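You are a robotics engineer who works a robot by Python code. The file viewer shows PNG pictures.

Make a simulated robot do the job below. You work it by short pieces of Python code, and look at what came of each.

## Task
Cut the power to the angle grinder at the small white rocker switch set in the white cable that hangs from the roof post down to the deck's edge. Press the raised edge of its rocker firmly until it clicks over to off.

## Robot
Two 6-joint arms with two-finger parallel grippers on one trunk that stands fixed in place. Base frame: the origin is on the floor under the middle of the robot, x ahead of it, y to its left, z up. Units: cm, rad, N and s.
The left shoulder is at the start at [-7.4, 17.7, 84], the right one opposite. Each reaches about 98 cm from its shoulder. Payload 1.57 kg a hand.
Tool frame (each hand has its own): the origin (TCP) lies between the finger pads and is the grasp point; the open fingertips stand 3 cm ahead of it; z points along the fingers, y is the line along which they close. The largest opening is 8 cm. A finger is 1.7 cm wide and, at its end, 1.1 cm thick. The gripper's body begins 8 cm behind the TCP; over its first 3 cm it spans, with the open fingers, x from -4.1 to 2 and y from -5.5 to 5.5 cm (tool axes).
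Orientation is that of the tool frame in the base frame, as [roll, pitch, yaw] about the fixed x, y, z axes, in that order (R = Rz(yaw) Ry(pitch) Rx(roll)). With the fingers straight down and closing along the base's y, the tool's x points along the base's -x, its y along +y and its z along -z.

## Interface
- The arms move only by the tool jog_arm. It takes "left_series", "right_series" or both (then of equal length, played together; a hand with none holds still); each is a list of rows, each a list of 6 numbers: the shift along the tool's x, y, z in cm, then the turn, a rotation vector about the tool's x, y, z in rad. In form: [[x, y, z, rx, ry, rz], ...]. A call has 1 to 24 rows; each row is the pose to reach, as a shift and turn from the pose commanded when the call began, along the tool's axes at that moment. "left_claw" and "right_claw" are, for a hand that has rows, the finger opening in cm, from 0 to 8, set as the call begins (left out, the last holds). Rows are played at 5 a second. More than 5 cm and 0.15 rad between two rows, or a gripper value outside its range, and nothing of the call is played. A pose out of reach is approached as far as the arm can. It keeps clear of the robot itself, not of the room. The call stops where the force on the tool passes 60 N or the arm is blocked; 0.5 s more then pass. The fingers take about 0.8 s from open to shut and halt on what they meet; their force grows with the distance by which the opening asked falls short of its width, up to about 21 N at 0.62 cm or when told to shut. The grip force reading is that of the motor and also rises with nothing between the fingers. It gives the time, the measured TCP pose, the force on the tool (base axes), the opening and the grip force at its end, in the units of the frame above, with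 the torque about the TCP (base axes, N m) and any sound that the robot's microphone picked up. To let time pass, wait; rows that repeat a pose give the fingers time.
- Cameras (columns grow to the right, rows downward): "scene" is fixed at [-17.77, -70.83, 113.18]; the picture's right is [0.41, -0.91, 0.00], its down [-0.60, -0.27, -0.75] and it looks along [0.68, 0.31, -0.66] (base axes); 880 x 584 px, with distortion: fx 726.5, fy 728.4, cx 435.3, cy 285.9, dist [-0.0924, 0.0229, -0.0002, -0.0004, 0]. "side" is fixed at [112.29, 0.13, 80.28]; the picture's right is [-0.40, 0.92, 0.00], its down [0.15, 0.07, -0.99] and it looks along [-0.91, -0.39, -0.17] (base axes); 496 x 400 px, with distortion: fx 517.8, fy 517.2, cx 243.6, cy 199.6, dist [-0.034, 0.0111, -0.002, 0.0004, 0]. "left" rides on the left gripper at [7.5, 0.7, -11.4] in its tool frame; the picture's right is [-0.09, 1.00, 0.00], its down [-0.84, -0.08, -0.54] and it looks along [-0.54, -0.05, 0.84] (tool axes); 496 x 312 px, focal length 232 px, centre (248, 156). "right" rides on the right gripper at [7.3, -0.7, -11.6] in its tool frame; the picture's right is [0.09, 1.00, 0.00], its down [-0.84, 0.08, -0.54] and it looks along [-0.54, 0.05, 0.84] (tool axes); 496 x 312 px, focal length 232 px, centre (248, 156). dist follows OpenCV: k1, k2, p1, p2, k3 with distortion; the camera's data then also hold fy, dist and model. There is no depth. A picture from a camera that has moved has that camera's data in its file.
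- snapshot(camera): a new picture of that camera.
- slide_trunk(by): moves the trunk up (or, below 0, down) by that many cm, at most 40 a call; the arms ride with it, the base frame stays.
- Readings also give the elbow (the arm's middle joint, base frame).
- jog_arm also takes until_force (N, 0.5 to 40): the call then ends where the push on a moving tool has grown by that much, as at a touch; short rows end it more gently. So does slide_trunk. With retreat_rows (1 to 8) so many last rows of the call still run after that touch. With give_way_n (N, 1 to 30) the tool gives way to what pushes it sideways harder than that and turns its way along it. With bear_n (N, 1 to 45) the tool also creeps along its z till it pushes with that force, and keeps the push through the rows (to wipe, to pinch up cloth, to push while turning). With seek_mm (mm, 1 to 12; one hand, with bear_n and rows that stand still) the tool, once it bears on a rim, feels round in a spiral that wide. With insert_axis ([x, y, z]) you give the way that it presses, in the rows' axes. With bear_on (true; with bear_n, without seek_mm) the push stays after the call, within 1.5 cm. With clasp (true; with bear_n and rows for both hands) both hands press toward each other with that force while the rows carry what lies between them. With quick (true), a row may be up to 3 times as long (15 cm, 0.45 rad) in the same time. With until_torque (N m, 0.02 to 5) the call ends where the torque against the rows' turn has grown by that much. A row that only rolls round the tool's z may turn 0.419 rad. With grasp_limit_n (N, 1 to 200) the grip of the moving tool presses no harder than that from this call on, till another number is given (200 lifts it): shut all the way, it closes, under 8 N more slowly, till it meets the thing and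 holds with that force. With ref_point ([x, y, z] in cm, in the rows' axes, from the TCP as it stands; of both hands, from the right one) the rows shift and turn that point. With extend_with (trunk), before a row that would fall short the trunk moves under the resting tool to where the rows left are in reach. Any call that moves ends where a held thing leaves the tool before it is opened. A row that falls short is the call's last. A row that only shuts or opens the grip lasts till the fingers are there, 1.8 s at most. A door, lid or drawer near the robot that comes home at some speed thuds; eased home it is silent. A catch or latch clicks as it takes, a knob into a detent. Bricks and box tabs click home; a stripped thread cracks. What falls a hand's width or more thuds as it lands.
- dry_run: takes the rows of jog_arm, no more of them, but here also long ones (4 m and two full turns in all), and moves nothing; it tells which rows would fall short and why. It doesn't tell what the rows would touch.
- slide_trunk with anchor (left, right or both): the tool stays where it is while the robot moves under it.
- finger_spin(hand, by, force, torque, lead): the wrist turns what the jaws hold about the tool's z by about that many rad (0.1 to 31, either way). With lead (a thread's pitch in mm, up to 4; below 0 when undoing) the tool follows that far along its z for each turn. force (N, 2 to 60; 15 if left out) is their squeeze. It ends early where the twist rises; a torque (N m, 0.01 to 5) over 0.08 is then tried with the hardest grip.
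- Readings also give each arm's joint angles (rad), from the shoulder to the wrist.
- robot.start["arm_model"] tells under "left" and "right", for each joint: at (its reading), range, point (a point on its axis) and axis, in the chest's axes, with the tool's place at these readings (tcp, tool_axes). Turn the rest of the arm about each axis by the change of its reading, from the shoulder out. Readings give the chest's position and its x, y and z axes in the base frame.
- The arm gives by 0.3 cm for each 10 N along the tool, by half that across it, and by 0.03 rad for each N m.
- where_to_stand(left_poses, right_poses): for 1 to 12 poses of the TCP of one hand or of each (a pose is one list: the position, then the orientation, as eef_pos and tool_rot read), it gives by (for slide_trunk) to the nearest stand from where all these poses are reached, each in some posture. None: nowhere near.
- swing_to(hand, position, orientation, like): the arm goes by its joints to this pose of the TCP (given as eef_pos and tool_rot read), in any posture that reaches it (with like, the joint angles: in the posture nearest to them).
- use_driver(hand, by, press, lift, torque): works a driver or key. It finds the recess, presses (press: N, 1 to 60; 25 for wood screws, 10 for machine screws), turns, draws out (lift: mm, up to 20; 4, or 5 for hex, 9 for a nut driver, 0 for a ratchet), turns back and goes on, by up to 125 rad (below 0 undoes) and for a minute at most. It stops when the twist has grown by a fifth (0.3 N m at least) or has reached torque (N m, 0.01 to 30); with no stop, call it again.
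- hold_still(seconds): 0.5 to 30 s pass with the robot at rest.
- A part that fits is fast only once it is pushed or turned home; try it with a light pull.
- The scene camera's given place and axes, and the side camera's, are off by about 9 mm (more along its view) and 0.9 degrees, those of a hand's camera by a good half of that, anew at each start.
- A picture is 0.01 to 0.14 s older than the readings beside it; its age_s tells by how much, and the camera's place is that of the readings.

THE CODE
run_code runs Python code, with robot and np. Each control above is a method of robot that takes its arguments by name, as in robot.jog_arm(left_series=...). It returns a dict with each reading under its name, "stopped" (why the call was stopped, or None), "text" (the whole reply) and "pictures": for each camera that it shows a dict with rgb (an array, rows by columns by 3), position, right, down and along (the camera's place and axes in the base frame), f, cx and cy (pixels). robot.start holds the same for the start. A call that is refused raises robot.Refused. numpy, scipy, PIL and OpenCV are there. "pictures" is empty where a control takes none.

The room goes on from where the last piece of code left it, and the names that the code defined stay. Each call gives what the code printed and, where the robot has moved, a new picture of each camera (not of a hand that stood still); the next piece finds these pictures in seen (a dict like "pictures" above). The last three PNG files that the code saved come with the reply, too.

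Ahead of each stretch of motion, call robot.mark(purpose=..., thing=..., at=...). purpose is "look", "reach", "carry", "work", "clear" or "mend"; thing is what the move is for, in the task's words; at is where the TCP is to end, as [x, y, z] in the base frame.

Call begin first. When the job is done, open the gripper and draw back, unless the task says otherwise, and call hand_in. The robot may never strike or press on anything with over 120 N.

Request:
begin()

```text
The code runs in /workdir/runs/start0.
t: 0.0
left_eef_pos: [55.71, -4.1, 68.45]
left_tool_rot: [-3.142, -0.001, -3.141]
left_ft_force: [-1.0, 0.4, 0.0]
left_moment: [0.0, -0.05, 0.03]
left_grip_width: 7.97
left_gripper_force: 0.1
left_joint angles: [-0.346, 0.733, 0.0, 1.765, -0.072, 1.374, 0.353]
left_elbow: [19.41, 10.05, 104.42]
right_eef_pos: [3.91, -51.47, 69.44]
right_tool_rot: [3.141, 0.001, 3.141]
right_ft_force: [0.7, 0.6, 0.4]
right_moment: [0.0, 0.01, 0.02]
right_grip_width: 8.04
right_gripper_force: 0.0
right_joint angles: [1.299, 0.147, 0.0, 2.447, 0.202, 1.515, -1.304]
right_elbow: [0.79, -22.34, 116.91]
trunk travel left (down, up): [-12.2, 20.6]
chest position: [-10.41, 0.13, 84.53]
chest axes: [[0.978, -0.0002, -0.2087], [0.0002, 1.0, 0.0], [0.2087, 0.0, 0.978]]
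at 0 s; pictures: scene, right, left, side
```

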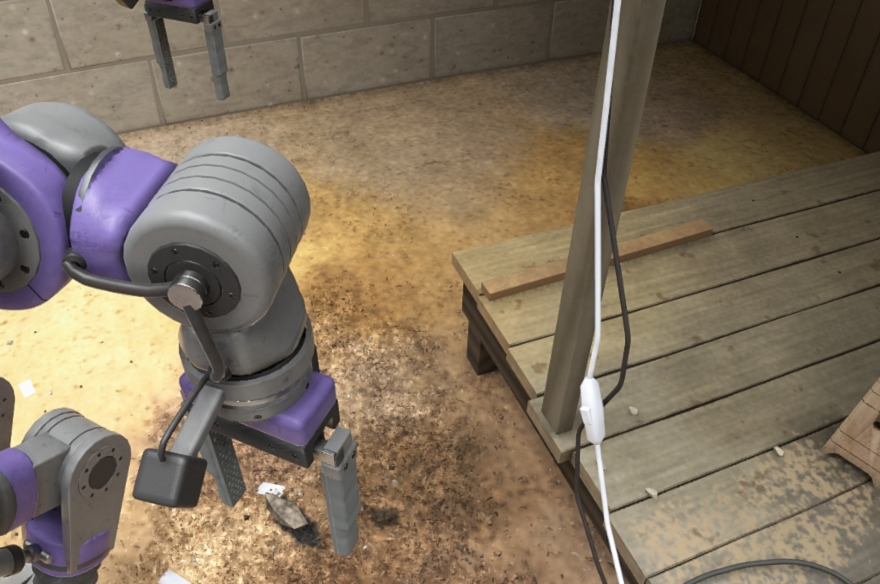

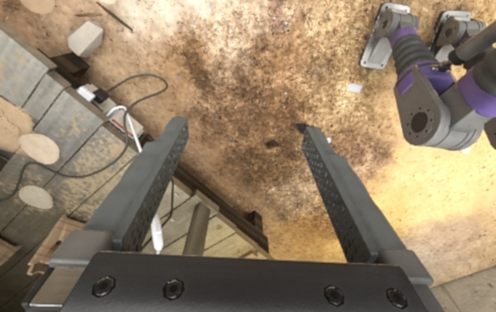

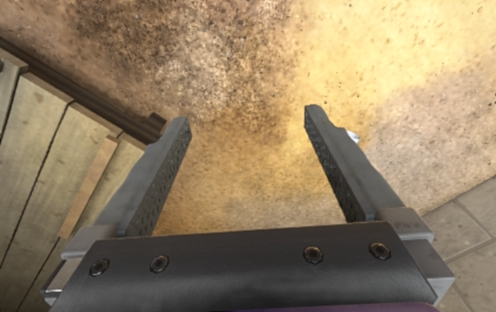

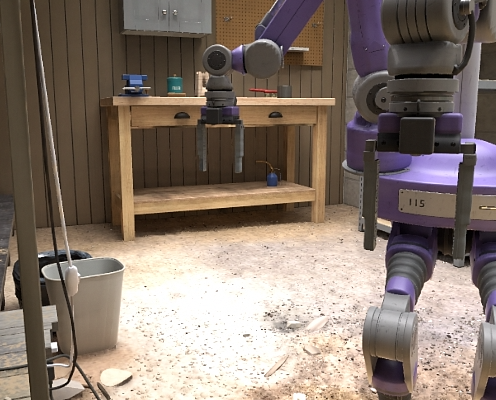

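```python
from PIL import Image
import cv2
S=robot.start
print(S.keys())
P=S['pictures']
for k,v in P.items():
    print(k,{a:(b if a!='rgb' else b.shape) for a,b in v.items()})
print(S['arm_model'])
def crop(img,box,s,name):
    im=Image.fromarray(img).crop(box); im=im.resize((im.width*s,im.height*s),Image.BICUBIC); im.save(name)
crop(P['scene']['rgb'],(550,360,640,470),8,'a.png')
crop(P['side']['rgb'],(40,245,105,315),12,'b.png')
crop(P['right']['rgb'],(120,190,200,270),10,'c.png')
```

```text
dict_keys(['stopped', 'text', 't', 'left_eef_pos', 'left_tool_rot', 'left_ft_force', 'left_moment', 'left_grip_width', 'left_gripper_force', 'left_joint angles', 'left_elbow', 'right_eef_pos', 'right_tool_rot', 'right_ft_force', 'right_moment', 'right_grip_width', 'right_gripper_force', 'right_joint angles', 'right_elbow', 'trunk travel left (down, up)', 'chest position', 'chest axes', 'pictures', 'arm_model'])
scene {'position': array([-17.77, -70.83, 113.18]), 'right': array([ 0.4084, -0.9128,  0.    ]), 'down': array([-0.6039, -0.2701, -0.7499]), 'along': array([ 0.6845,  0.3062, -0.6615]), 'f': 726.5, 'cx': 435.3, 'cy': 285.9, 'fy': 728.4, 'dist': array([-0.0924,  0.0229, -0.0002, -0.0004,  0.    ]), 'model': 'radial', 'age_s': 0.034, 'rgb': (584, 880, 3)}
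right {'position': array([ -3.31, -52.16,  81.03]), 'right': array([-0.0911,  0.9959, -0.001 ]), 'down': array([0.836 , 0.077 , 0.5433]), 'along': array([ 0.5411,  0.0486, -0.8396]), 'f': 232.4, 'cx': 248.0, 'cy': 156.0, 'age_s': 0.039, 'rgb': (312, 496, 3)}
left {'position': array([48.08, -3.59, 79.77]), 'right': array([0.0929, 0.9957, 0.0011]), 'down': array([ 0.837 , -0.0787,  0.5416]), 'along': array([ 0.5393, -0.0494, -0.8406]), 'f': 232.4, 'cx': 248.0, 'cy': 156.0, 'age_s': 0.045, 'rgb': (312, 496, 3)}
side {'position': array([112.29,   0.13,  80.28]), 'right': array([-0.3958,  0.9184,  0.    ]), 'down': array([ 0.1548,  0.0667, -0.9857]), 'along': array([-0.9052, -0.3901, -0.1686]), 'f': 517.8, 'cx': 243.6, 'cy': 199.6, 'fy': 517.2, 'dist': array([-0.034 ,  0.0111, -0.002 ,  0.0004,  0.    ]), 'model': 'radial', 'age_s': 0.029, 'rgb': (400, 496, 3)}
{'left': {'at': [-0.34592, 0.73251, 0.0, 1.76383, -0.07226, 1.37305, 0.35308], 'range': [[-2.25147, 2.25147], [-0.90757, 1.46608], [0.0, 0.0], [0.48869, 2.9147], [-2.86234, 2.86234], [-2.00713, 2.00713], [-3.00197, 3.00197]], 'point': [[3.0, 17.66, -16.19], [3.0, 17.66, 0.0], [9.48, 15.32, 7.65], [24.59, 9.87, 25.51], [53.84, -0.67, 19.44], [63.25, -4.06, 19.44], [64.61, -4.06, 13.08]], 'axis': [[0.0, 0.0, 1.0], [0.0, 0.0, 0.0], [0.0, 0.0, 0.0], [0.0, 0.0, 0.0], [-0.9408, 0.3391, 0.0], [0.3382, 0.9383, 0.0722], [-0.2088, 0.0, 0.978]], 'slides': [False, False, False, False, False, False, False], 'tcp': [67.84, -4.06, -2.08], 'tool_axes': [[-0.978, 0.0001, -0.2088], [0.0001, 1.0, 0.0], [0.2088, 0.0, -0.978]]}, 'right': {'at': [1.29818, 0.14713, 0.0, 2.44748, 0.20263, 1.51442, -1.30394], 'range': [[-2.25147, 2.25147], [-0.90757, 1.46608], [0.0, 0.0], [0.48869, 2.9147], [-2.86234, 2.86234], [-2.00713, 2.00713], [-3.00197,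 3.00197]], 'point': [[3.0, -17.66, -16.19], [3.0, -17.66, 0.0], [3.41, -19.11, 10.18], [4.35, -22.5, 33.95], [9.81, -42.02, 9.6], [12.5, -51.65, 9.6], [13.86, -51.65, 3.24]], 'axis': [[0.0, 0.0, -1.0], [0.0, 0.0, 0.0], [0.0, 0.0, 0.0], [0.0, 0.0, 0.0], [0.2692, -0.9631, 0.0], [0.9434, 0.2637, 0.2013], [0.2087, -0.0001, -0.978]], 'slides': [False, False, False, False, False, False, False], 'tcp': [17.09, -51.65, -11.92], 'tool_axes': [[-0.978, 0.0, -0.2087], [0.0001, 1.0, -0.0001], [0.2087, -0.0001, -0.978]]}}
at 0 s; pictures: a.png, b.png, c.png
```

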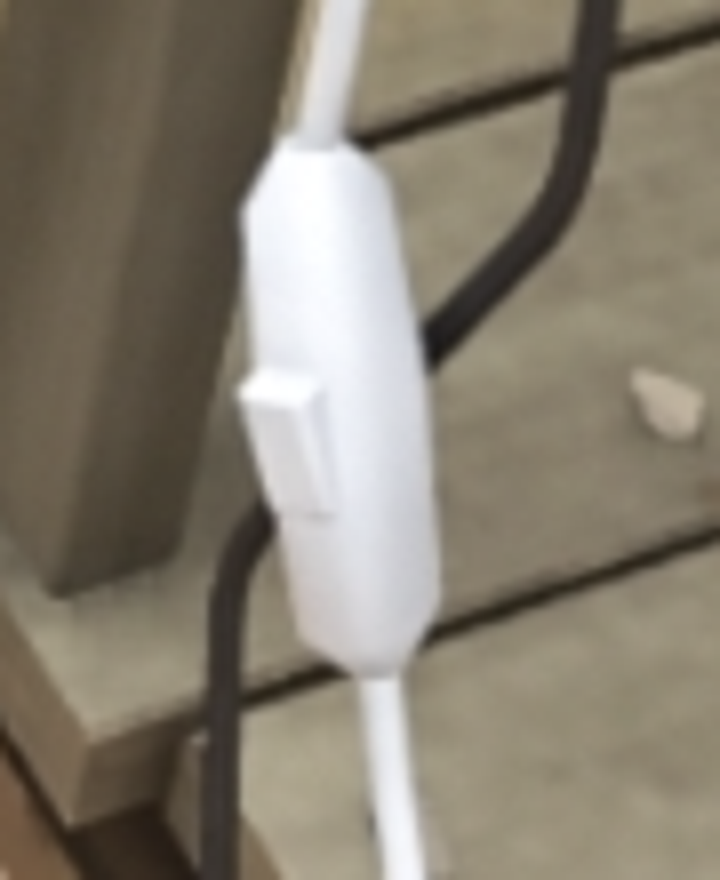

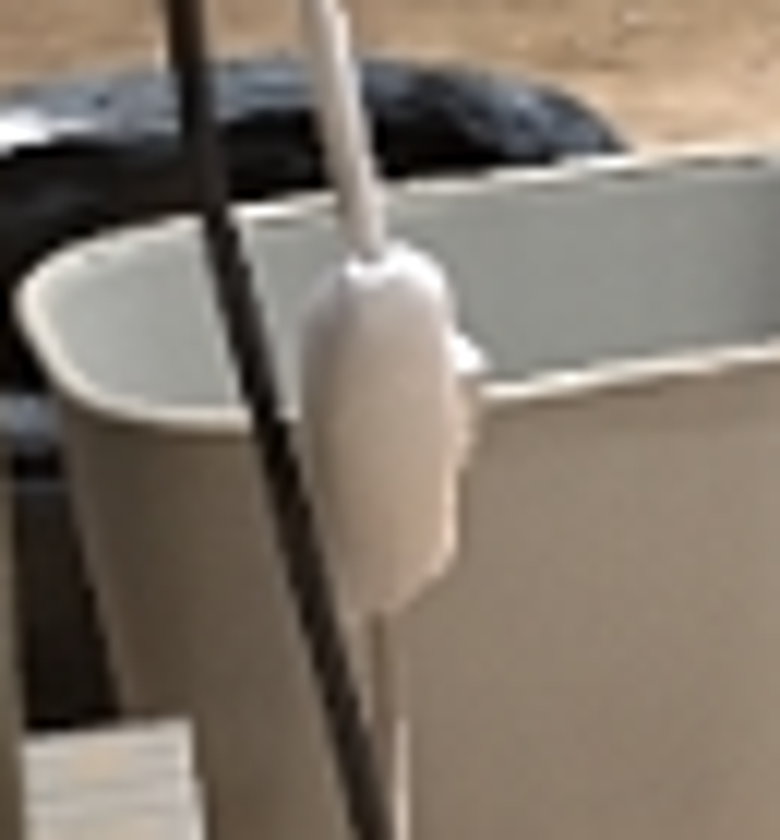

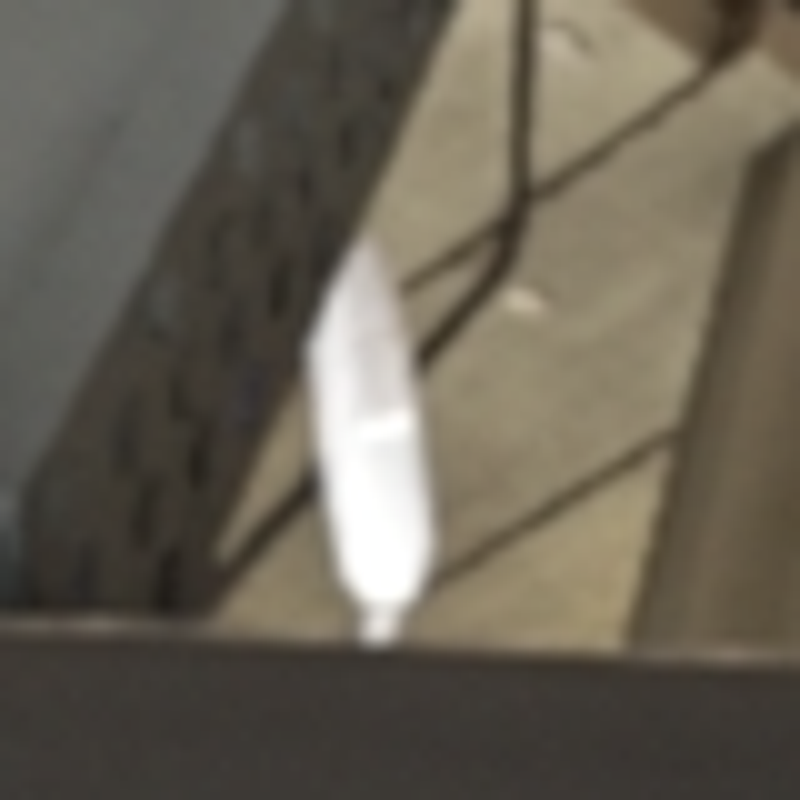

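```python
def ray(c,uv):
    K=np.array([[c['f'],0,c['cx']],[0,c.get('fy',c['f']),c['cy']],[0,0,1.]])
    d=np.array(c.get('dist',np.zeros(5)),float)
    n=cv2.undistortPoints(np.array([[uv]],float),K,d)[0,0]
    r=n[0]*np.array(c['right'])+n[1]*np.array(c['down'])+np.array(c['along'])
    return np.array(c['position'],float),r/np.linalg.norm(r)
def proj(c,p):
    K=np.array([[c['f'],0,c['cx']],[0,c.get('fy',c['f']),c['cy']],[0,0,1.]])
    d=np.array(c.get('dist',np.zeros(5)),float)
    R=np.array([c['right'],c['down'],c['along']]); q=(np.atleast_2d(p)-c['position'])@R.T
    return cv2.projectPoints(q,np.zeros(3),np.zeros(3),K,d)[0][:,0]
def tri(obs):
    A=np.zeros((3,3));b=np.zeros(3);rs=[]
    for c,uv in obs:
        o,r=ray(c,uv);M=np.eye(3)-np.outer(r,r);A+=M;b+=M@o;rs.append((o,M))
    p=np.linalg.solve(A,b)
    return p,[round(float(np.linalg.norm(M@(p-o))),2) for o,M in rs]
np.set_printoptions(precision=3,suppress=True)
sc,sd,rc=P['scene'],P['side'],P['right']
A=lambda x,y:(550+x/8-.5,360+y/8-.5)
B=lambda x,y:(40+x/12-.5,245+y/12-.5)
C=lambda x,y:(120+x/10-.5,190+y/10-.5)
print('top',tri([(sc,A(322,150)),(sd,B(372,262)),(rc,C(380,605))]),tri([(sc,A(322,150)),(sd,B(372,262))]))
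print('bot',tri([(sc,A(380,675)),(sd,B(385,612))]))
print('rocker top',tri([(sc,A(275,395)),(sd,B(478,365)),(rc,C(385,420))]),tri([(sc,A(275,395)),(sd,B(478,365))]))
crop(P['scene']['rgb'],(480,0,780,584),2,'a.png')
crop(P['side']['rgb'],(0,0,200,400),3,'b.png')
crop(P['right']['rgb'],(0,0,300,312),4,'c.png')
```

```text
top (array([ 39.381, -65.817,  51.752]), [1.36, 0.7, 0.81]) (array([ 39.727, -65.269,  51.464]), [0.96, 0.96])
bot (array([ 36.759, -68.09 ,  44.347]), [1.02, 1.02])
rocker top (array([ 36.819, -66.173,  49.311]), [1.33, 0.66, 0.84]) (array([ 37.148, -65.619,  49.031]), [0.92, 0.92])
at 0 s; pictures: a.png, b.png, c.png
```

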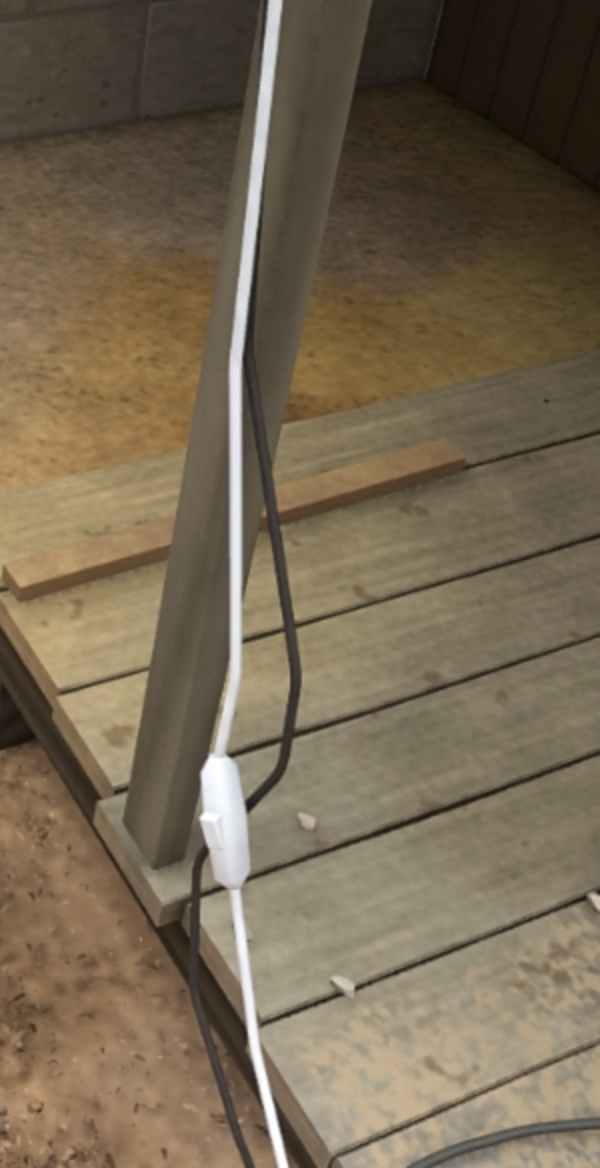

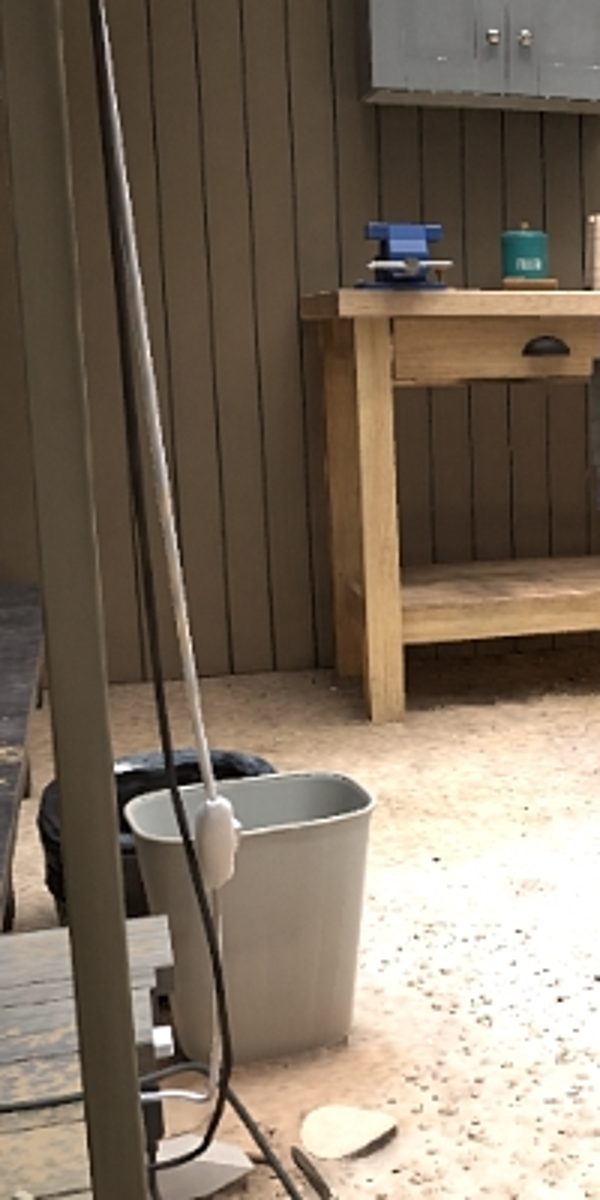

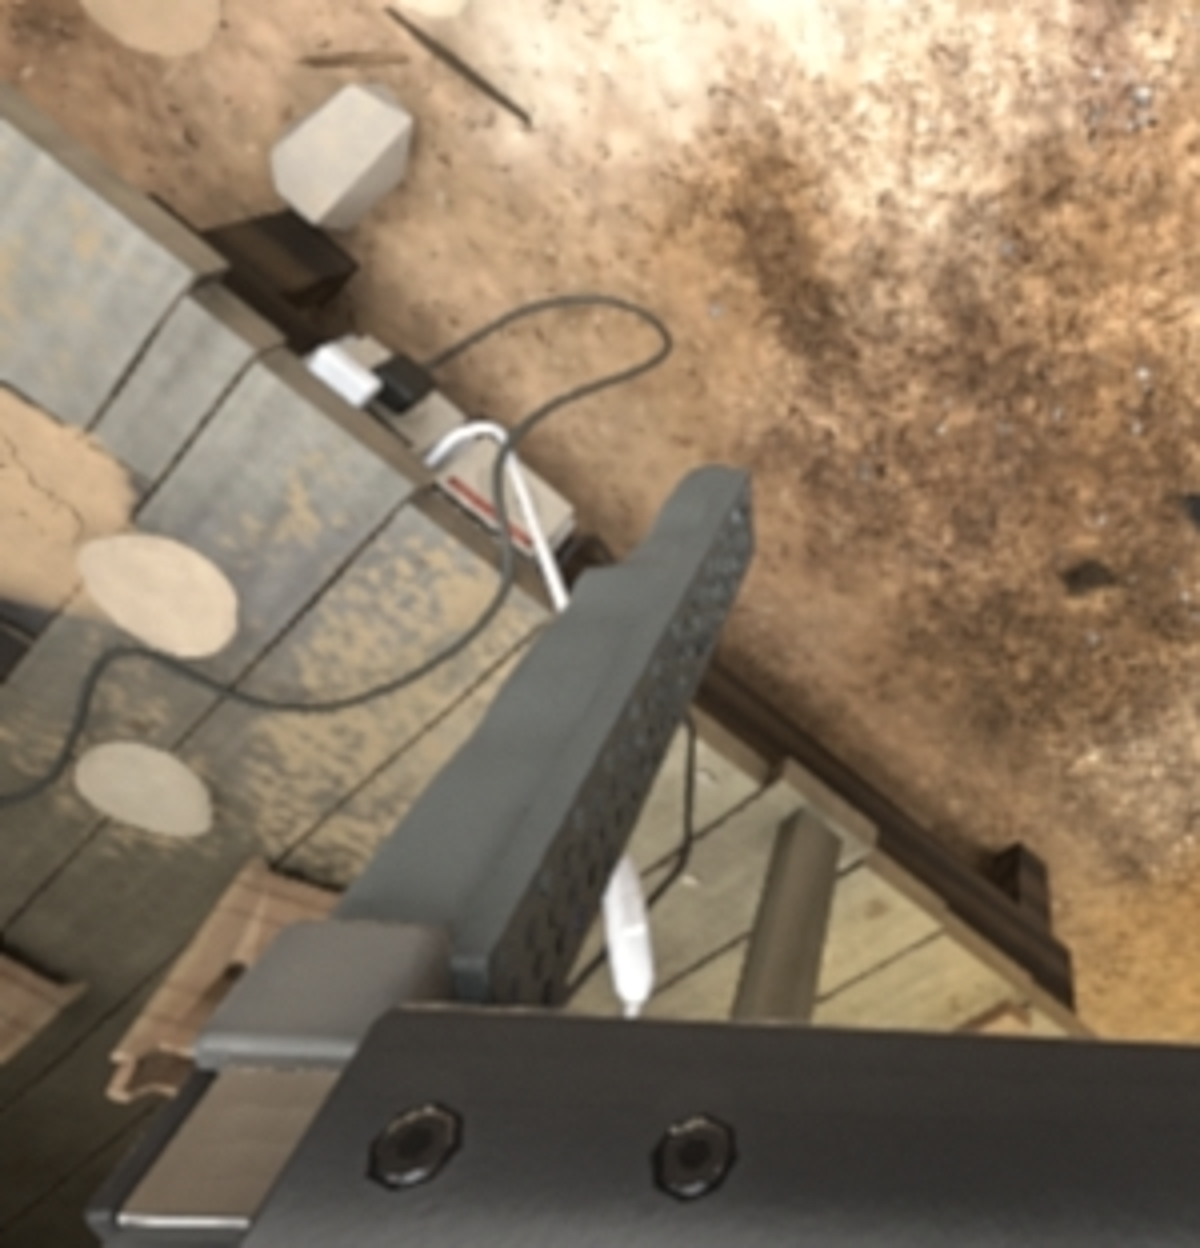

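```python
A2=lambda x,y:(480+x/2-.5,y/2-.5)
B2=lambda x,y:(x/3-.5,y/3-.5)
C2=lambda x,y:(x/4-.5,y/4-.5)
def dens(pts,n=30):
    pts=np.array(pts,float);return np.vstack([np.linspace(pts[i],pts[i+1],n) for i in range(len(pts)-1)])
def match(c1,l1,c2,l2,off=np.zeros(3)):
    R2=[ray(c2,u) for u in dens(l2)]
    for u in l1:
        o,r=ray(c1,u);best=None
        for o2,r2 in R2:
            o2=o2+off
            t=np.linalg.lstsq(np.array([r,-r2]).T,o2-o,rcond=None)[0]
            p1=o+t[0]*r;p2=o2+t[1]*r2;d=np.linalg.norm(p1-p2)
            if best is None or d<best[0]:best=(d,(p1+p2)/2-off/2)
        print(np.round(u),round(best[0],2),best[1])
# offset between rays at the switch
o,r=ray(sc,A(322,150));o2,r2=ray(sd,B(372,262));t=np.linalg.lstsq(np.array([r,-r2]).T,o2-o,rcond=None)[0];off=(o+t[0]*r)-(o2+t[1]*r2);print(off)
print('black')
match(sc,[A2(*p) for p in [(252,280),(248,355),(280,540),(295,680),(283,770),(250,805),(200,860),(194,990),(245,1165)]],sd,[B2(*p) for p in [(95,0),(125,350),(150,600),(170,780),(210,930),(226,1060),(212,1140),(150,1168)]],off)
print('white')
match(sc,[A2(*p) for p in [(273,0),(255,180),(237,360),(235,660),(222,755),(235,890),(255,1050),(282,1165)]],sd,[B2(*p) for p in [(100,0),(135,300),(170,540),(212,795),(217,890),(217,1070),(205,1098),(145,1095)]],off)
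print('post')
match(sc,[A2(*p) for p in [(315,0),(260,300),(200,600),(160,840)]],sd,[B2(*p) for p in [(30,0),(75,600),(122,1200),(135,1400)]],off)
top=tri([(sc,A(322,150)),(sd,B(372,262))])[0];bot=tri([(sc,A(380,675)),(sd,B(385,612))])[0];rk=tri([(sc,A(275,395)),(sd,B(478,365))])[0]
ax=(top-bot)/np.linalg.norm(top-bot);cen=(top+bot)/2;d=rk-cen;n=d-ax*(d@ax);print(np.linalg.norm(top-bot),ax,cen,d@ax,np.linalg.norm(n),n/np.linalg.norm(n))
crop(P['scene']['rgb'],(120,360,400,584),4,'a.png')
crop(P['side']['rgb'],(180,90,270,190),8,'b.png')
crop(P['scene']['rgb'],(570,370,615,450),14,'c.png')
```

```text
[-1.007  1.433 -0.78 ]
black
[606. 140.] 0.12 [ 48.742 -60.975  76.406]
[604. 177.] 0.09 [ 48.169 -61.446  72.296]
[620. 270.] 0.01 [ 43.609 -65.525  64.676]
[627. 340.] 0.01 [ 40.526 -68.187  58.193]
[621. 384.] 0.06 [ 39.508 -68.829  52.289]
[604. 402.] 0.06 [ 39.855 -67.463  48.176]
[580. 430.] 0.04 [ 40.492 -65.307  41.151]
[576. 494.] 0.11 [ 40.001 -66.886  28.32 ]
[602. 582.] 0.74 [ 32.378 -73.679  22.868]
white
[616.  -0.] 0.07 [ 50.118 -59.579  89.94 ]
[607.  90.] 0.0 [ 48.715 -60.291  81.734]
[598. 180.] 0.08 [ 46.678 -61.223  72.878]
[597. 330.] 0.02 [ 41.108 -64.771  57.783]
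[590. 377.] 0.04 [ 39.779 -65.301  51.625]
[597. 444.] 0.06 [ 44.911 -67.49   33.704]
[607. 524.] 0.03 [ 33.558 -71.779  33.954]
[620. 582.] 0.03 [ 29.989 -75.371  28.413]
post
[637.  -0.] 0.03 [ 53.633 -60.965  89.09 ]
[610. 150.] 0.34 [ 53.407 -60.906  72.79 ]
[580. 300.] 0.2 [ 53.888 -60.383  49.959]
[560. 420.] 0.02 [ 54.112 -60.531  24.826]
8.210891388076051 [0.362 0.344 0.867] [ 38.243 -66.68   47.906] 0.9435798200524091 1.6429394338751697 [-0.874  0.448  0.187]
at 0 s; pictures: a.png, b.png, c.png
```

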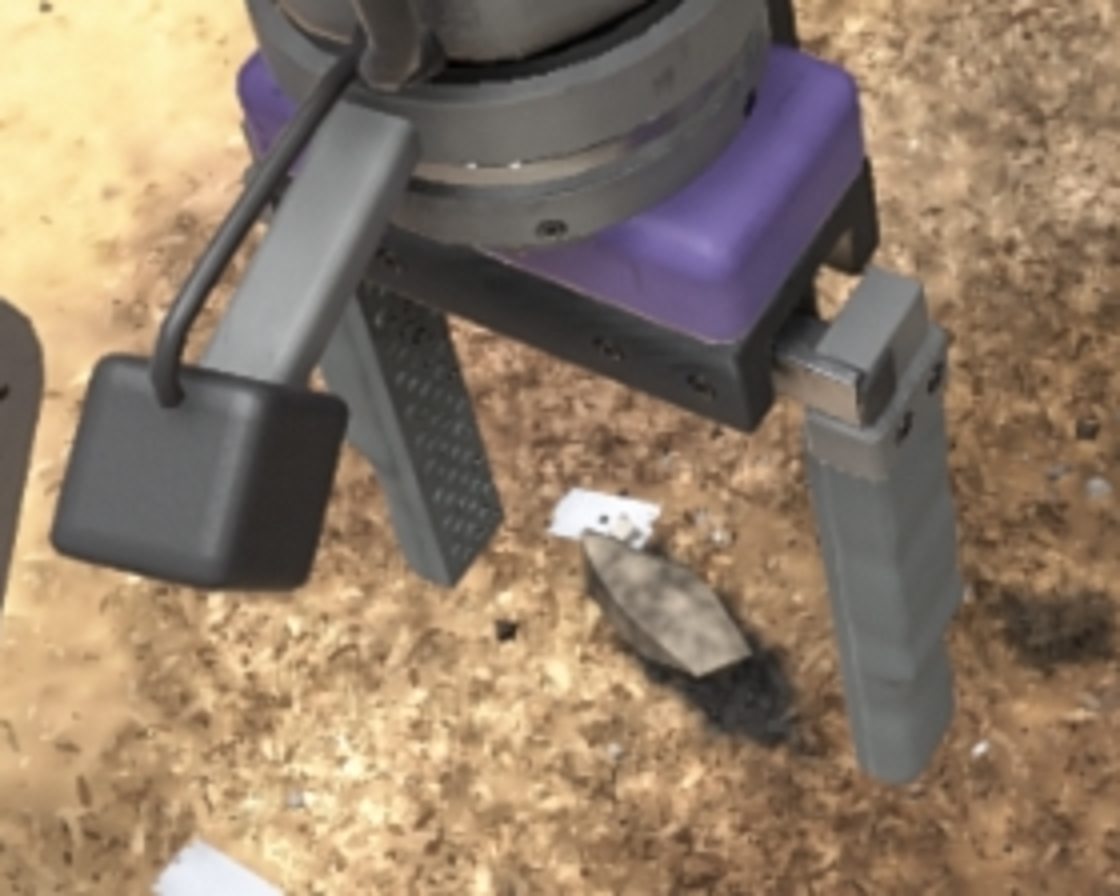

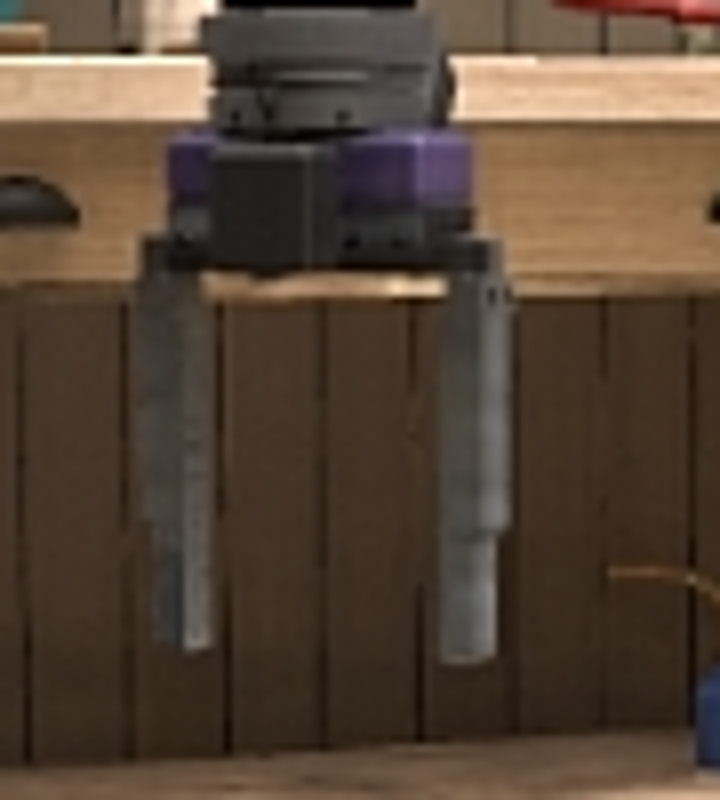

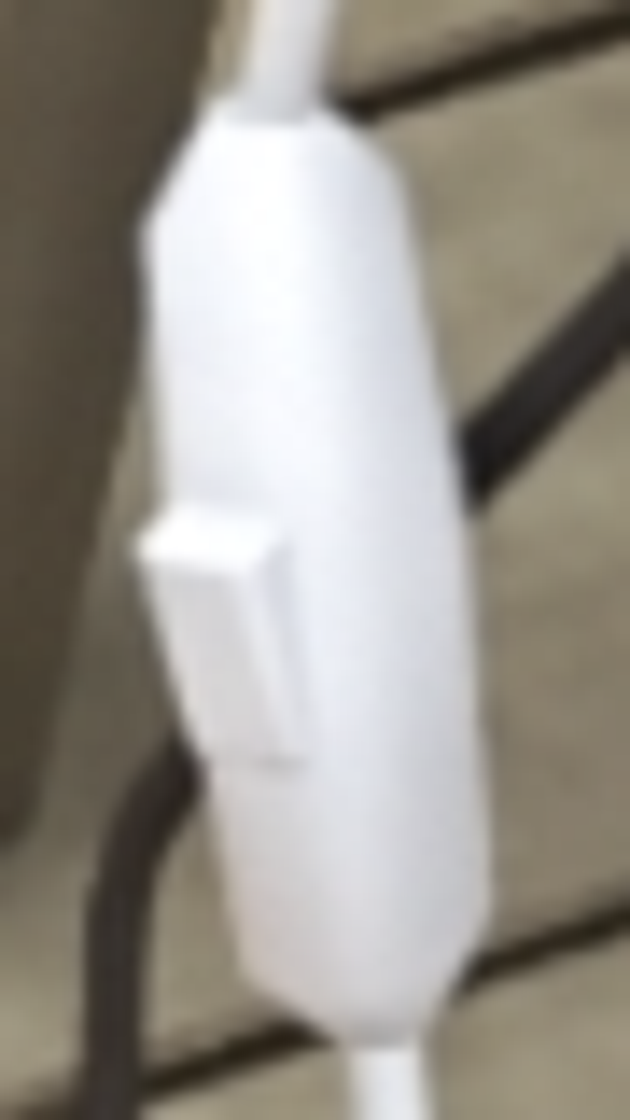

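```python
blk_sc=[A2(*p) for p in [(252,280),(248,355),(280,540),(295,680),(283,770),(250,805),(200,860),(194,990),(245,1165)]]
blk_sd=dens([B2(*p) for p in [(95,0),(125,350),(150,600),(170,780),(210,930),(226,1060),(212,1140),(150,1168)]])
blk_rc=dens([C2(*p) for p in [(690,715),(692,780),(688,850),(680,870),(655,900),(600,962),(565,1000)]])
for u in blk_sc:
    o,r=ray(sc,u);ts=np.arange(65,130,0.25);pts=o+ts[:,None]*r
    d1=np.linalg.norm(proj(sd,pts-off)[:,None]-blk_sd[None],axis=2).min(1)
    d2=np.linalg.norm(proj(rc,pts-off*0.9)[:,None]-blk_rc[None],axis=2).min(1)
    print(np.round(u))
    for i in range(1,len(ts)-1):
        if d1[i]<=d1[max(0,i-6):i+7].min() and d1[i]<4: print('   side',pts[i]-off/2,round(d1[i],1),round(d2[i],1))
        if d2[i]<=d2[max(0,i-6):i+7].min() and d2[i]<4: print('   right',pts[i]-off/2,round(d1[i],1),round(d2[i],1))
# check calibration on finger tips
from scipy.spatial.transform import Rotation as Ro
def pose(r,h='right'): return np.array(r[h+'_eef_pos'],float),Ro.from_euler('xyz',r[h+'_tool_rot']).as_matrix()
for h in['right','left']:
    p,R=pose(S,h)
    pts=np.array([p+R@np.array([x,y,3]) for y in(-4,4) for x in(-.85,.85)])
    print(h,'scene',proj(sc,pts),'side',proj(sd,pts),'hand',proj(P[h],pts))
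crop(P['scene']['rgb'],(140,50,250,115),10,'a.png')
crop(P['side']['rgb'],(350,210,480,280),8,'b.png')
crop(P['right']['rgb'],(150,100,350,190),6,'c.png')
```

```text
[606. 140.]
   side [ 48.727 -60.943  76.359] 0.8 206.4
[604. 177.]
   side [ 48.174 -61.475  72.337] 0.6 162.2
[620. 270.]
   side [ 43.558 -65.526  64.711] 0.3 86.9
[627. 340.]
   side [ 40.442 -68.187  58.267] 0.5 37.0
[621. 384.]
   side [ 39.437 -68.811  52.337] 0.5 3.8
   right [ 39.437 -68.811  52.337] 0.5 3.8
[604. 402.]
   right [ 36.798 -67.703  51.704] 14.4 0.2
   side [ 39.92  -67.482  48.132] 0.6 3.4
[580. 430.]
   right [ 37.316 -65.635  45.116] 13.7 0.1
   side [ 40.426 -65.299  41.215] 0.5 4.8
   side [ 48.357 -64.44   31.269] 1.9 17.4
[576. 494.]
   right [ 35.209 -67.233  35.398] 10.6 0.1
   side [ 39.941 -66.844  28.348] 0.7 9.5
[602. 582.]
   side [ 32.22  -73.388  22.686] 3.5 34.8
right scene [[367.424 529.942]
 [355.987 549.923]
 [272.575 489.475]
 [259.782 507.668]] side [[207.331 170.997]
 [210.622 170.254]
 [238.535 172.557]
 [241.514 171.775]] hand [[191.291 135.732]
 [190.271 113.265]
 [302.51  144.787]
 [307.928 123.389]]
left scene [[245.257 101.53 ]
 [238.129 106.764]
 [200.248  91.67 ]
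 [192.837  96.668]] side [[376.963 249.528]
 [379.42  245.824]
 [455.678 257.318]
 [456.05  253.195]] hand [[196.69  151.789]
 [191.41  130.786]
 [308.074 142.752]
 [309.249 120.672]]
at 0 s; pictures: a.png, b.png, c.png
```

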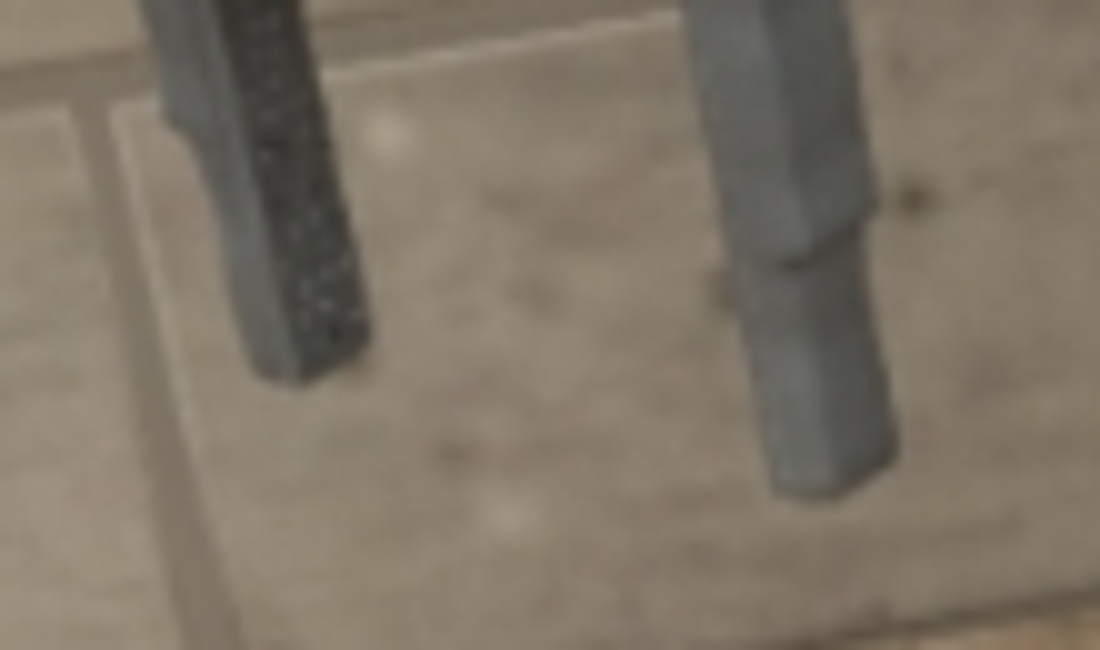

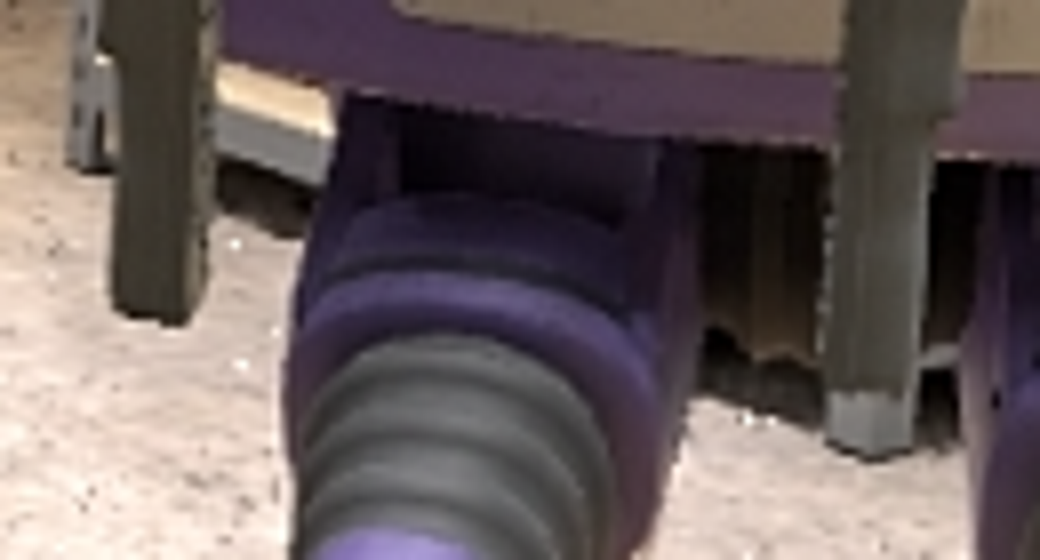

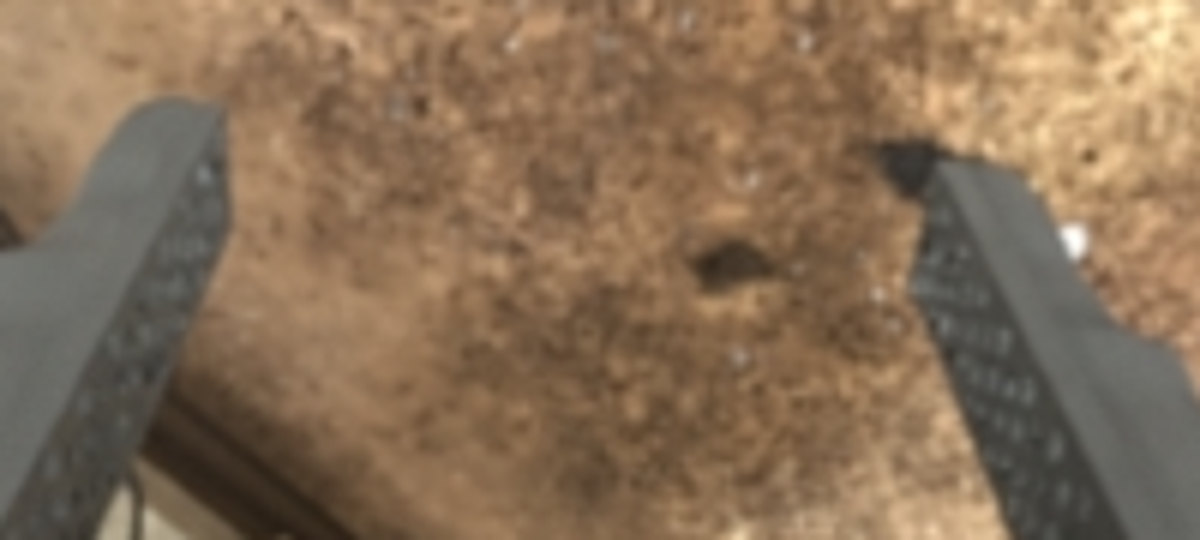

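```python
from scipy.optimize import least_squares
pR,RR=pose(S,'right');pL,RL=pose(S,'left')
fr=lambda x,y:pR+RR@np.array([x,y,3]);fl=lambda x,y:pL+RL@np.array([x,y,3])
def corr(c,d):
    c=dict(c);M=np.array([c['right'],c['down'],c['along']]).T
    c['position']=np.array(c['position'])+M@d[:3];M=M@Ro.from_rotvec(d[3:]).as_matrix()
    c['right'],c['down'],c['along']=M.T;return c
known=[(0,sc,fr(-.85,4),(245.3,489.5)),(0,sc,fr(.85,4),(232.8,506.3)),(0,sc,fr(.85,-4),(335,552)),
(0,sc,fl(-.85,4),(176.7,84.3)),(0,sc,fl(.85,4),(169.5,88)),(0,sc,fl(.85,-4),(216.7,98.7)),
(1,sd,fr(-.85,-4),(202.6,170.8)),(1,sd,fr(.85,-4),(206,170.4)),(1,sd,fr(-.85,4),(234.8,172.3)),
(1,sd,fl(-.85,-4),(373,250.1)),(1,sd,fl(.85,-4),(375.5,246.6)),(1,sd,fl(-.85,4),(453,258.3)),
(2,rc,fr(.85,-4),(186.8,117)),(2,rc,fr(-.85,-4),(188,138.2)),(2,rc,fr(.85,4),(306.2,126.5)),(2,rc,fr(-.85,4),(301.2,147))]
A3=lambda x,y:(570+x/14-.5,370+y/14-.5)
feat={'top':[(0,sc,A3(280,118)),(1,sd,B(372,262)),(2,rc,C(380,605))],
'bot':[(0,sc,A3(385,1035)),(1,sd,B(385,612))],
'rk':[(0,sc,A3(190,562)),(1,sd,B(478,368)),(2,rc,C(385,415))],
'stone':[(0,sc,A(668,403)),(2,rc,C(522,300))],
'leaf':[(0,sc,(383,517)),(2,rc,(271.3,143.7))]}
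def bundle():
    names=list(feat)
    x0=np.r_[np.zeros(18),np.concatenate([tri([(c,u) for _,c,u in feat[k]])[0] for k in names])]
    sig=np.r_[[.55,.55,.9,.01,.01,.01]*2,[.3,.3,.45,.006,.006,.006]]
    def f(x):
        D=x[:18].reshape(3,6);r=[x[:18]/sig]
        for i,c,p,u in known:r.append((proj(corr(c,D[i]),p)[0]-u)/(1.5 if i==0 else 1))
        for j,k in enumerate(names):
            for i,c,u in feat[k]:r.append((proj(corr(c,D[i]),x[18+3*j:21+3*j])[0]-u)/(2 if k=='leaf' else .7))
        return np.concatenate(r)
    s=least_squares(f,x0);print('res',np.round(s.fun,1))
    cov=np.linalg.inv(s.jac.T@s.jac)
    for j,k in enumerate(names):print(k,s.x[18+3*j:21+3*j],np.sqrt(np.diag(cov))[18+3*j:21+3*j])
    return s.x[:18].reshape(3,6),{k:s.x[18+3*j:21+3*j] for j,k in enumerate(names)}
D,F=bundle();print(D)
top,bot,rk=F['top'],F['bot'],F['rk']
ax=(top-bot)/np.linalg.norm(top-bot);cen=(top+bot)/2;d=rk-cen;n=d-ax*(d@ax);print(np.linalg.norm(top-bot),ax,cen,d@ax,np.linalg.norm(n));n/=np.linalg.norm(n);print(n)
# rocker edge direction from the scene picture
c0=corr(sc,D[0])
def onplane(c,u,p,nn):
    o,r=ray(c,u);return o+r*((p-o)@nn)/(r@nn)
e1=onplane(c0,A3(138,552),rk,ax);e2=onplane(c0,A3(243,572),rk,ax);w=e2-e1;print('width',np.linalg.norm(w),np.cross(w,ax)/np.linalg.norm(w))
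c2=corr(rc,D[2])
e1=onplane(c2,C(412,408),rk,ax);e2=onplane(c2,C(360,422),rk,ax);w=e2-e1;print('width',np.linalg.norm(w),np.cross(w,ax)/np.linalg.norm(w))
```

```text
res [ 0.7  1.   1.9 -0.1  2.   0.1  0.3 -0.6  0.5 -0.3  0.6  0.8  0.4 -0.4
  0.5  1.   0.4  0.6  1.1 -0.3  0.4  1.2 -1.3 -0.5  0.6 -0.5  0.3  0.4
 -0.3  0.   0.6  0.4  0.5 -0.  -0.3  0.3  0.4  0.3  0.3  0.  -0.6 -0.5
  0.1 -0.8  0.1  0.7  0.1 -0.4 -0.2  0.7 -0.1 -0.2 -0.  -0.  -0.2 -0.4
 -0.   0.  -0.  -0.  -0.1  0.2 -0.4 -0.3  0.4 -0.  -0.  -0.1 -0.1 -0.2
 -0.   0.   0.   0.1]
top [ 38.714 -66.272  51.801] [0.219 0.147 0.202]
bot [ 35.994 -68.994  44.71 ] [0.218 0.173 0.224]
rk [ 36.19  -66.594  49.305] [0.211 0.15  0.203]
stone [ 58.595 -72.032  26.443] [0.985 0.246 0.946]
leaf [ 38.196 -39.44    5.981] [3.502 1.825 6.503]
[[ 0.392  0.546  1.717 -0.001  0.02   0.001]
 [ 0.187 -0.332  0.405 -0.003  0.006  0.008]
 [ 0.123 -0.131  0.235  0.006  0.002  0.003]]
8.067709775500424 [0.337 0.337 0.879] [ 37.354 -67.633  48.256] 0.880501938474259 1.6612132926444565
[-0.879  0.447  0.166]
width 0.9565399575356002 [-0.916  0.335  0.223]
width 1.005446580610144 [-0.934  0.001  0.358]
at 0 s; pictures: none, as the robot has not moved
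```

```python
unit=lambda v:np.array(v,float)/np.linalg.norm(v)
n=unit(n+np.array([-0.916,0.335,0.223]));n=unit(n-ax*(n@ax))
th=np.radians(20)
tz=-n*np.cos(th)-ax*np.sin(th);tx=-ax*np.cos(th)+n*np.sin(th);Rt=np.array([tx,np.cross(tz,tx),tz]).T
lead=np.array([-.8,0,3.])
p_touch=rk-0.15*ax-Rt@lead
p_pre=p_touch-5*tz
print(Rt,p_touch,p_pre)
def rows(p0,R0,p1,R1,N,smooth=True):
    dv=R0.T@(p1-p0);rv=Ro.from_matrix(R0.T@R1).as_rotvec()
    s=np.arange(1,N+1)/N
    if smooth:s=s*s*(3-2*s)
    return [list(map(float,np.r_[dv*k,rv*k])) for k in s]
r1=rows(pR,RR,p_pre,Rt,15)
print(np.linalg.norm(np.diff(r1,axis=0)[:,:3],axis=1).max(),np.linalg.norm(np.diff(r1,axis=0)[:,3:],axis=1).max())
print(robot.dry_run(right_series=r1)['text'])
print(robot.dry_run(right_series=r1+rows(pR,RR,p_touch+tz,Rt,1))['text'])
```

```text
[[-0.624  0.279  0.73 ]
 [-0.183  0.856 -0.483]
 [-0.759 -0.435 -0.484]] [ 33.451 -65.341  50.017] [ 29.802 -62.924  52.434]
3.2977994538969173 0.10656904318513213
right hand would fall short: row 9, 10, 11, 12, 13, 14, 15 (row 9: joint 3 at its end (1 is at the shoulder); short by 1.9 cm and 0.07 rad; the last pose is in reach with the trunk moved by -10.0 cm; with extend_with the robot looks for a place from which the rows are in reach)
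right hand would fall short: row 9, 10, 11, 12, 13, 14, 15, 16 (row 9: joint 3 at its end (1 is at the shoulder); short by 1.9 cm and 0.07 rad; the last pose is in reach with the trunk moved by -5.0 cm; with extend_with the robot looks for a place from which the rows are in reach)
at 0 s; pictures: scene, side
```

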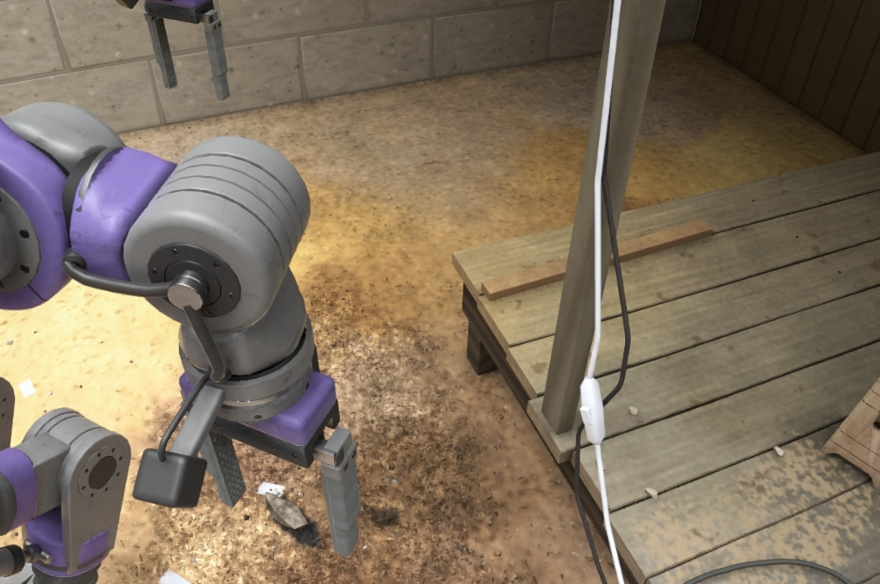

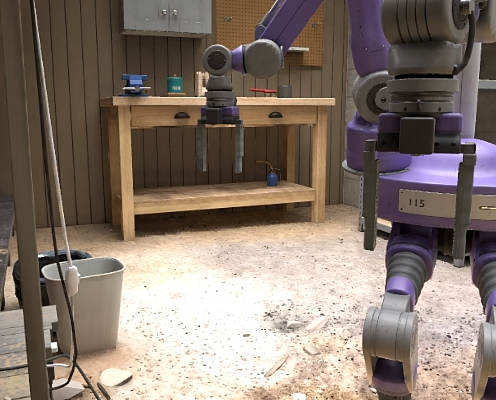

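```python
eul=list(Ro.from_matrix(Rt).as_euler('xyz'))
for ds in [(-5,0,1.5),(-12,-5,0,1.5),(-8,1.5)]:
    print(ds,robot.where_to_stand(right_poses=[[float(v) for v in list(p_touch+d*tz)+eul] for d in ds])['text'])
for t in (25,30,35,40):
    t_=np.radians(t);z_=-n*np.cos(t_)-ax*np.sin(t_);x_=-ax*np.cos(t_)+n*np.sin(t_);R_=np.array([x_,np.cross(z_,x_),z_]).T
    pt=rk-.15*ax-R_@lead
    print(t,robot.dry_run(right_series=rows(pR,RR,pt+5*n,R_,15)+rows(pR,RR,pt-n,R_,1))['text'])
```

```text
(-5, 0, 1.5) by: -10.0
(-12, -5, 0, 1.5) by: None
(-8, 1.5) by: None
25 right hand would fall short: row 9, 10, 11, 12, 13, 14, 15, 16 (row 9: joint 3 at its end (1 is at the shoulder); short by 1.1 cm and 0.035 rad; another posture of the arm reaches the last pose; with extend_with the robot looks for a place from which the rows are in reach)
30 right hand would fall short: row 10, 11, 12, 13, 14, 15, 16 (row 10: joint 3 at its end (1 is at the shoulder); short by 2.0 cm and 0.07 rad; another posture of the arm reaches the last pose; with extend_with the robot looks for a place from which the rows are in reach)
35 right hand would fall short: row 11, 12, 13, 14, 15 (row 11: joint 3 at its end (1 is at the shoulder); short by 0.9 cm and 0.035 rad; another posture of the arm reaches the last pose; with extend_with the robot looks for a place from which the rows are in reach)
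40 every row is in reach
at 0 s; pictures: scene, side
```

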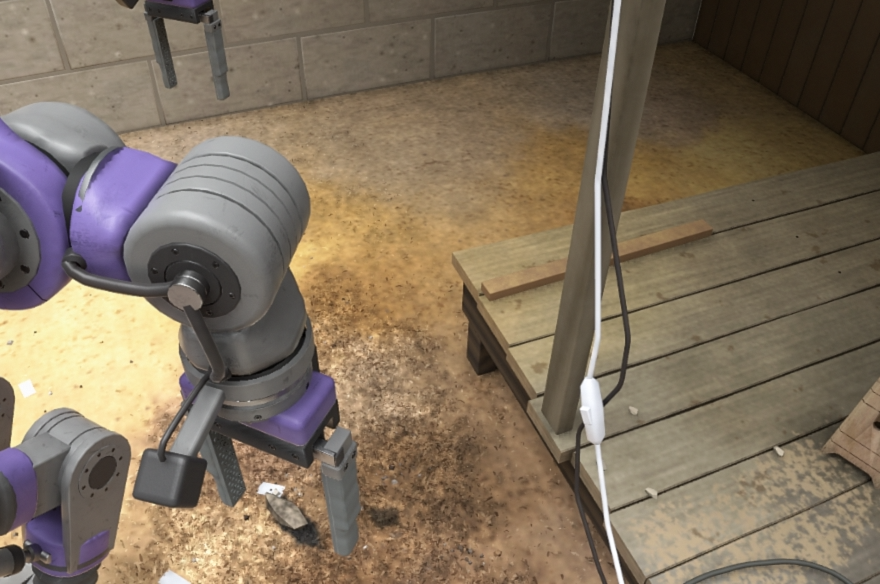

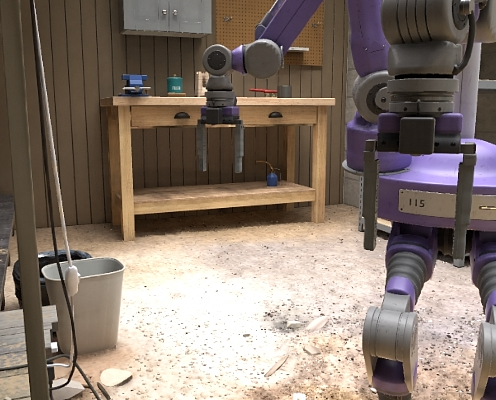

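```python
th=np.radians(30)
tz=-n*np.cos(th)-ax*np.sin(th);tx=-ax*np.cos(th)+n*np.sin(th);Rt=np.array([tx,np.cross(tz,tx),tz]).T
p_touch=rk-0.15*ax-Rt@lead
p_pre=p_touch+4*n+1*ax
eul=list(Ro.from_matrix(Rt).as_euler('xyz'))
w=robot.where_to_stand(right_poses=[[float(v) for v in list(p)+eul] for p in(p_pre,p_touch-n,p_touch-12*tz,p_touch+5*n)]);print(w['text'])
if w.get('by') is not None:
    robot.mark(purpose='reach',thing='white rocker switch',at=[float(v) for v in p_pre])
    r=robot.slide_trunk(by=-10);print(r['text'])
    p0,R0=pose(r);r1=rows(p0,R0,p_pre,Rt,13)
    print(robot.dry_run(right_series=r1+rows(p0,R0,p_touch-n,Rt,1))['text'])
```

```text
by: -10.0
t: 1.7
left_eef_pos: [55.49, -4.11, 58.48]
left_tool_rot: [-3.142, -0.001, -3.141]
left_ft_force: [0.1, 0.1, 0.4]
left_moment: [0.02, 0.01, 0.01]
left_grip_width: 7.97
left_gripper_force: 0.1
left_joint angles: [-0.36, 0.648, 0.0, 1.751, -0.087, 1.34, 0.368]
left_elbow: [19.64, 10.65, 95.3]
right_eef_pos: [3.96, -51.76, 59.48]
right_tool_rot: [3.141, 0.001, 3.141]
right_ft_force: [0.2, 0.0, -0.9]
right_moment: [0.01, -0.02, -0.01]
right_grip_width: 8.04
right_gripper_force: 0.1
right_joint angles: [1.351, 0.122, 0.0, 2.429, 0.241, 1.518, -1.358]
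right_elbow: [3.42, -21.83, 106.18]
trunk travel left (down, up): [-2.2, 30.6]
chest position: [-8.92, 0.1, 74.26]
chest axes: [[0.9701, 0.0, -0.2429], [0.0, 1.0, 0.0001], [0.2429, -0.0001, 0.9701]]
every row is in reach
at 2 s; pictures: scene, right, left, side
```

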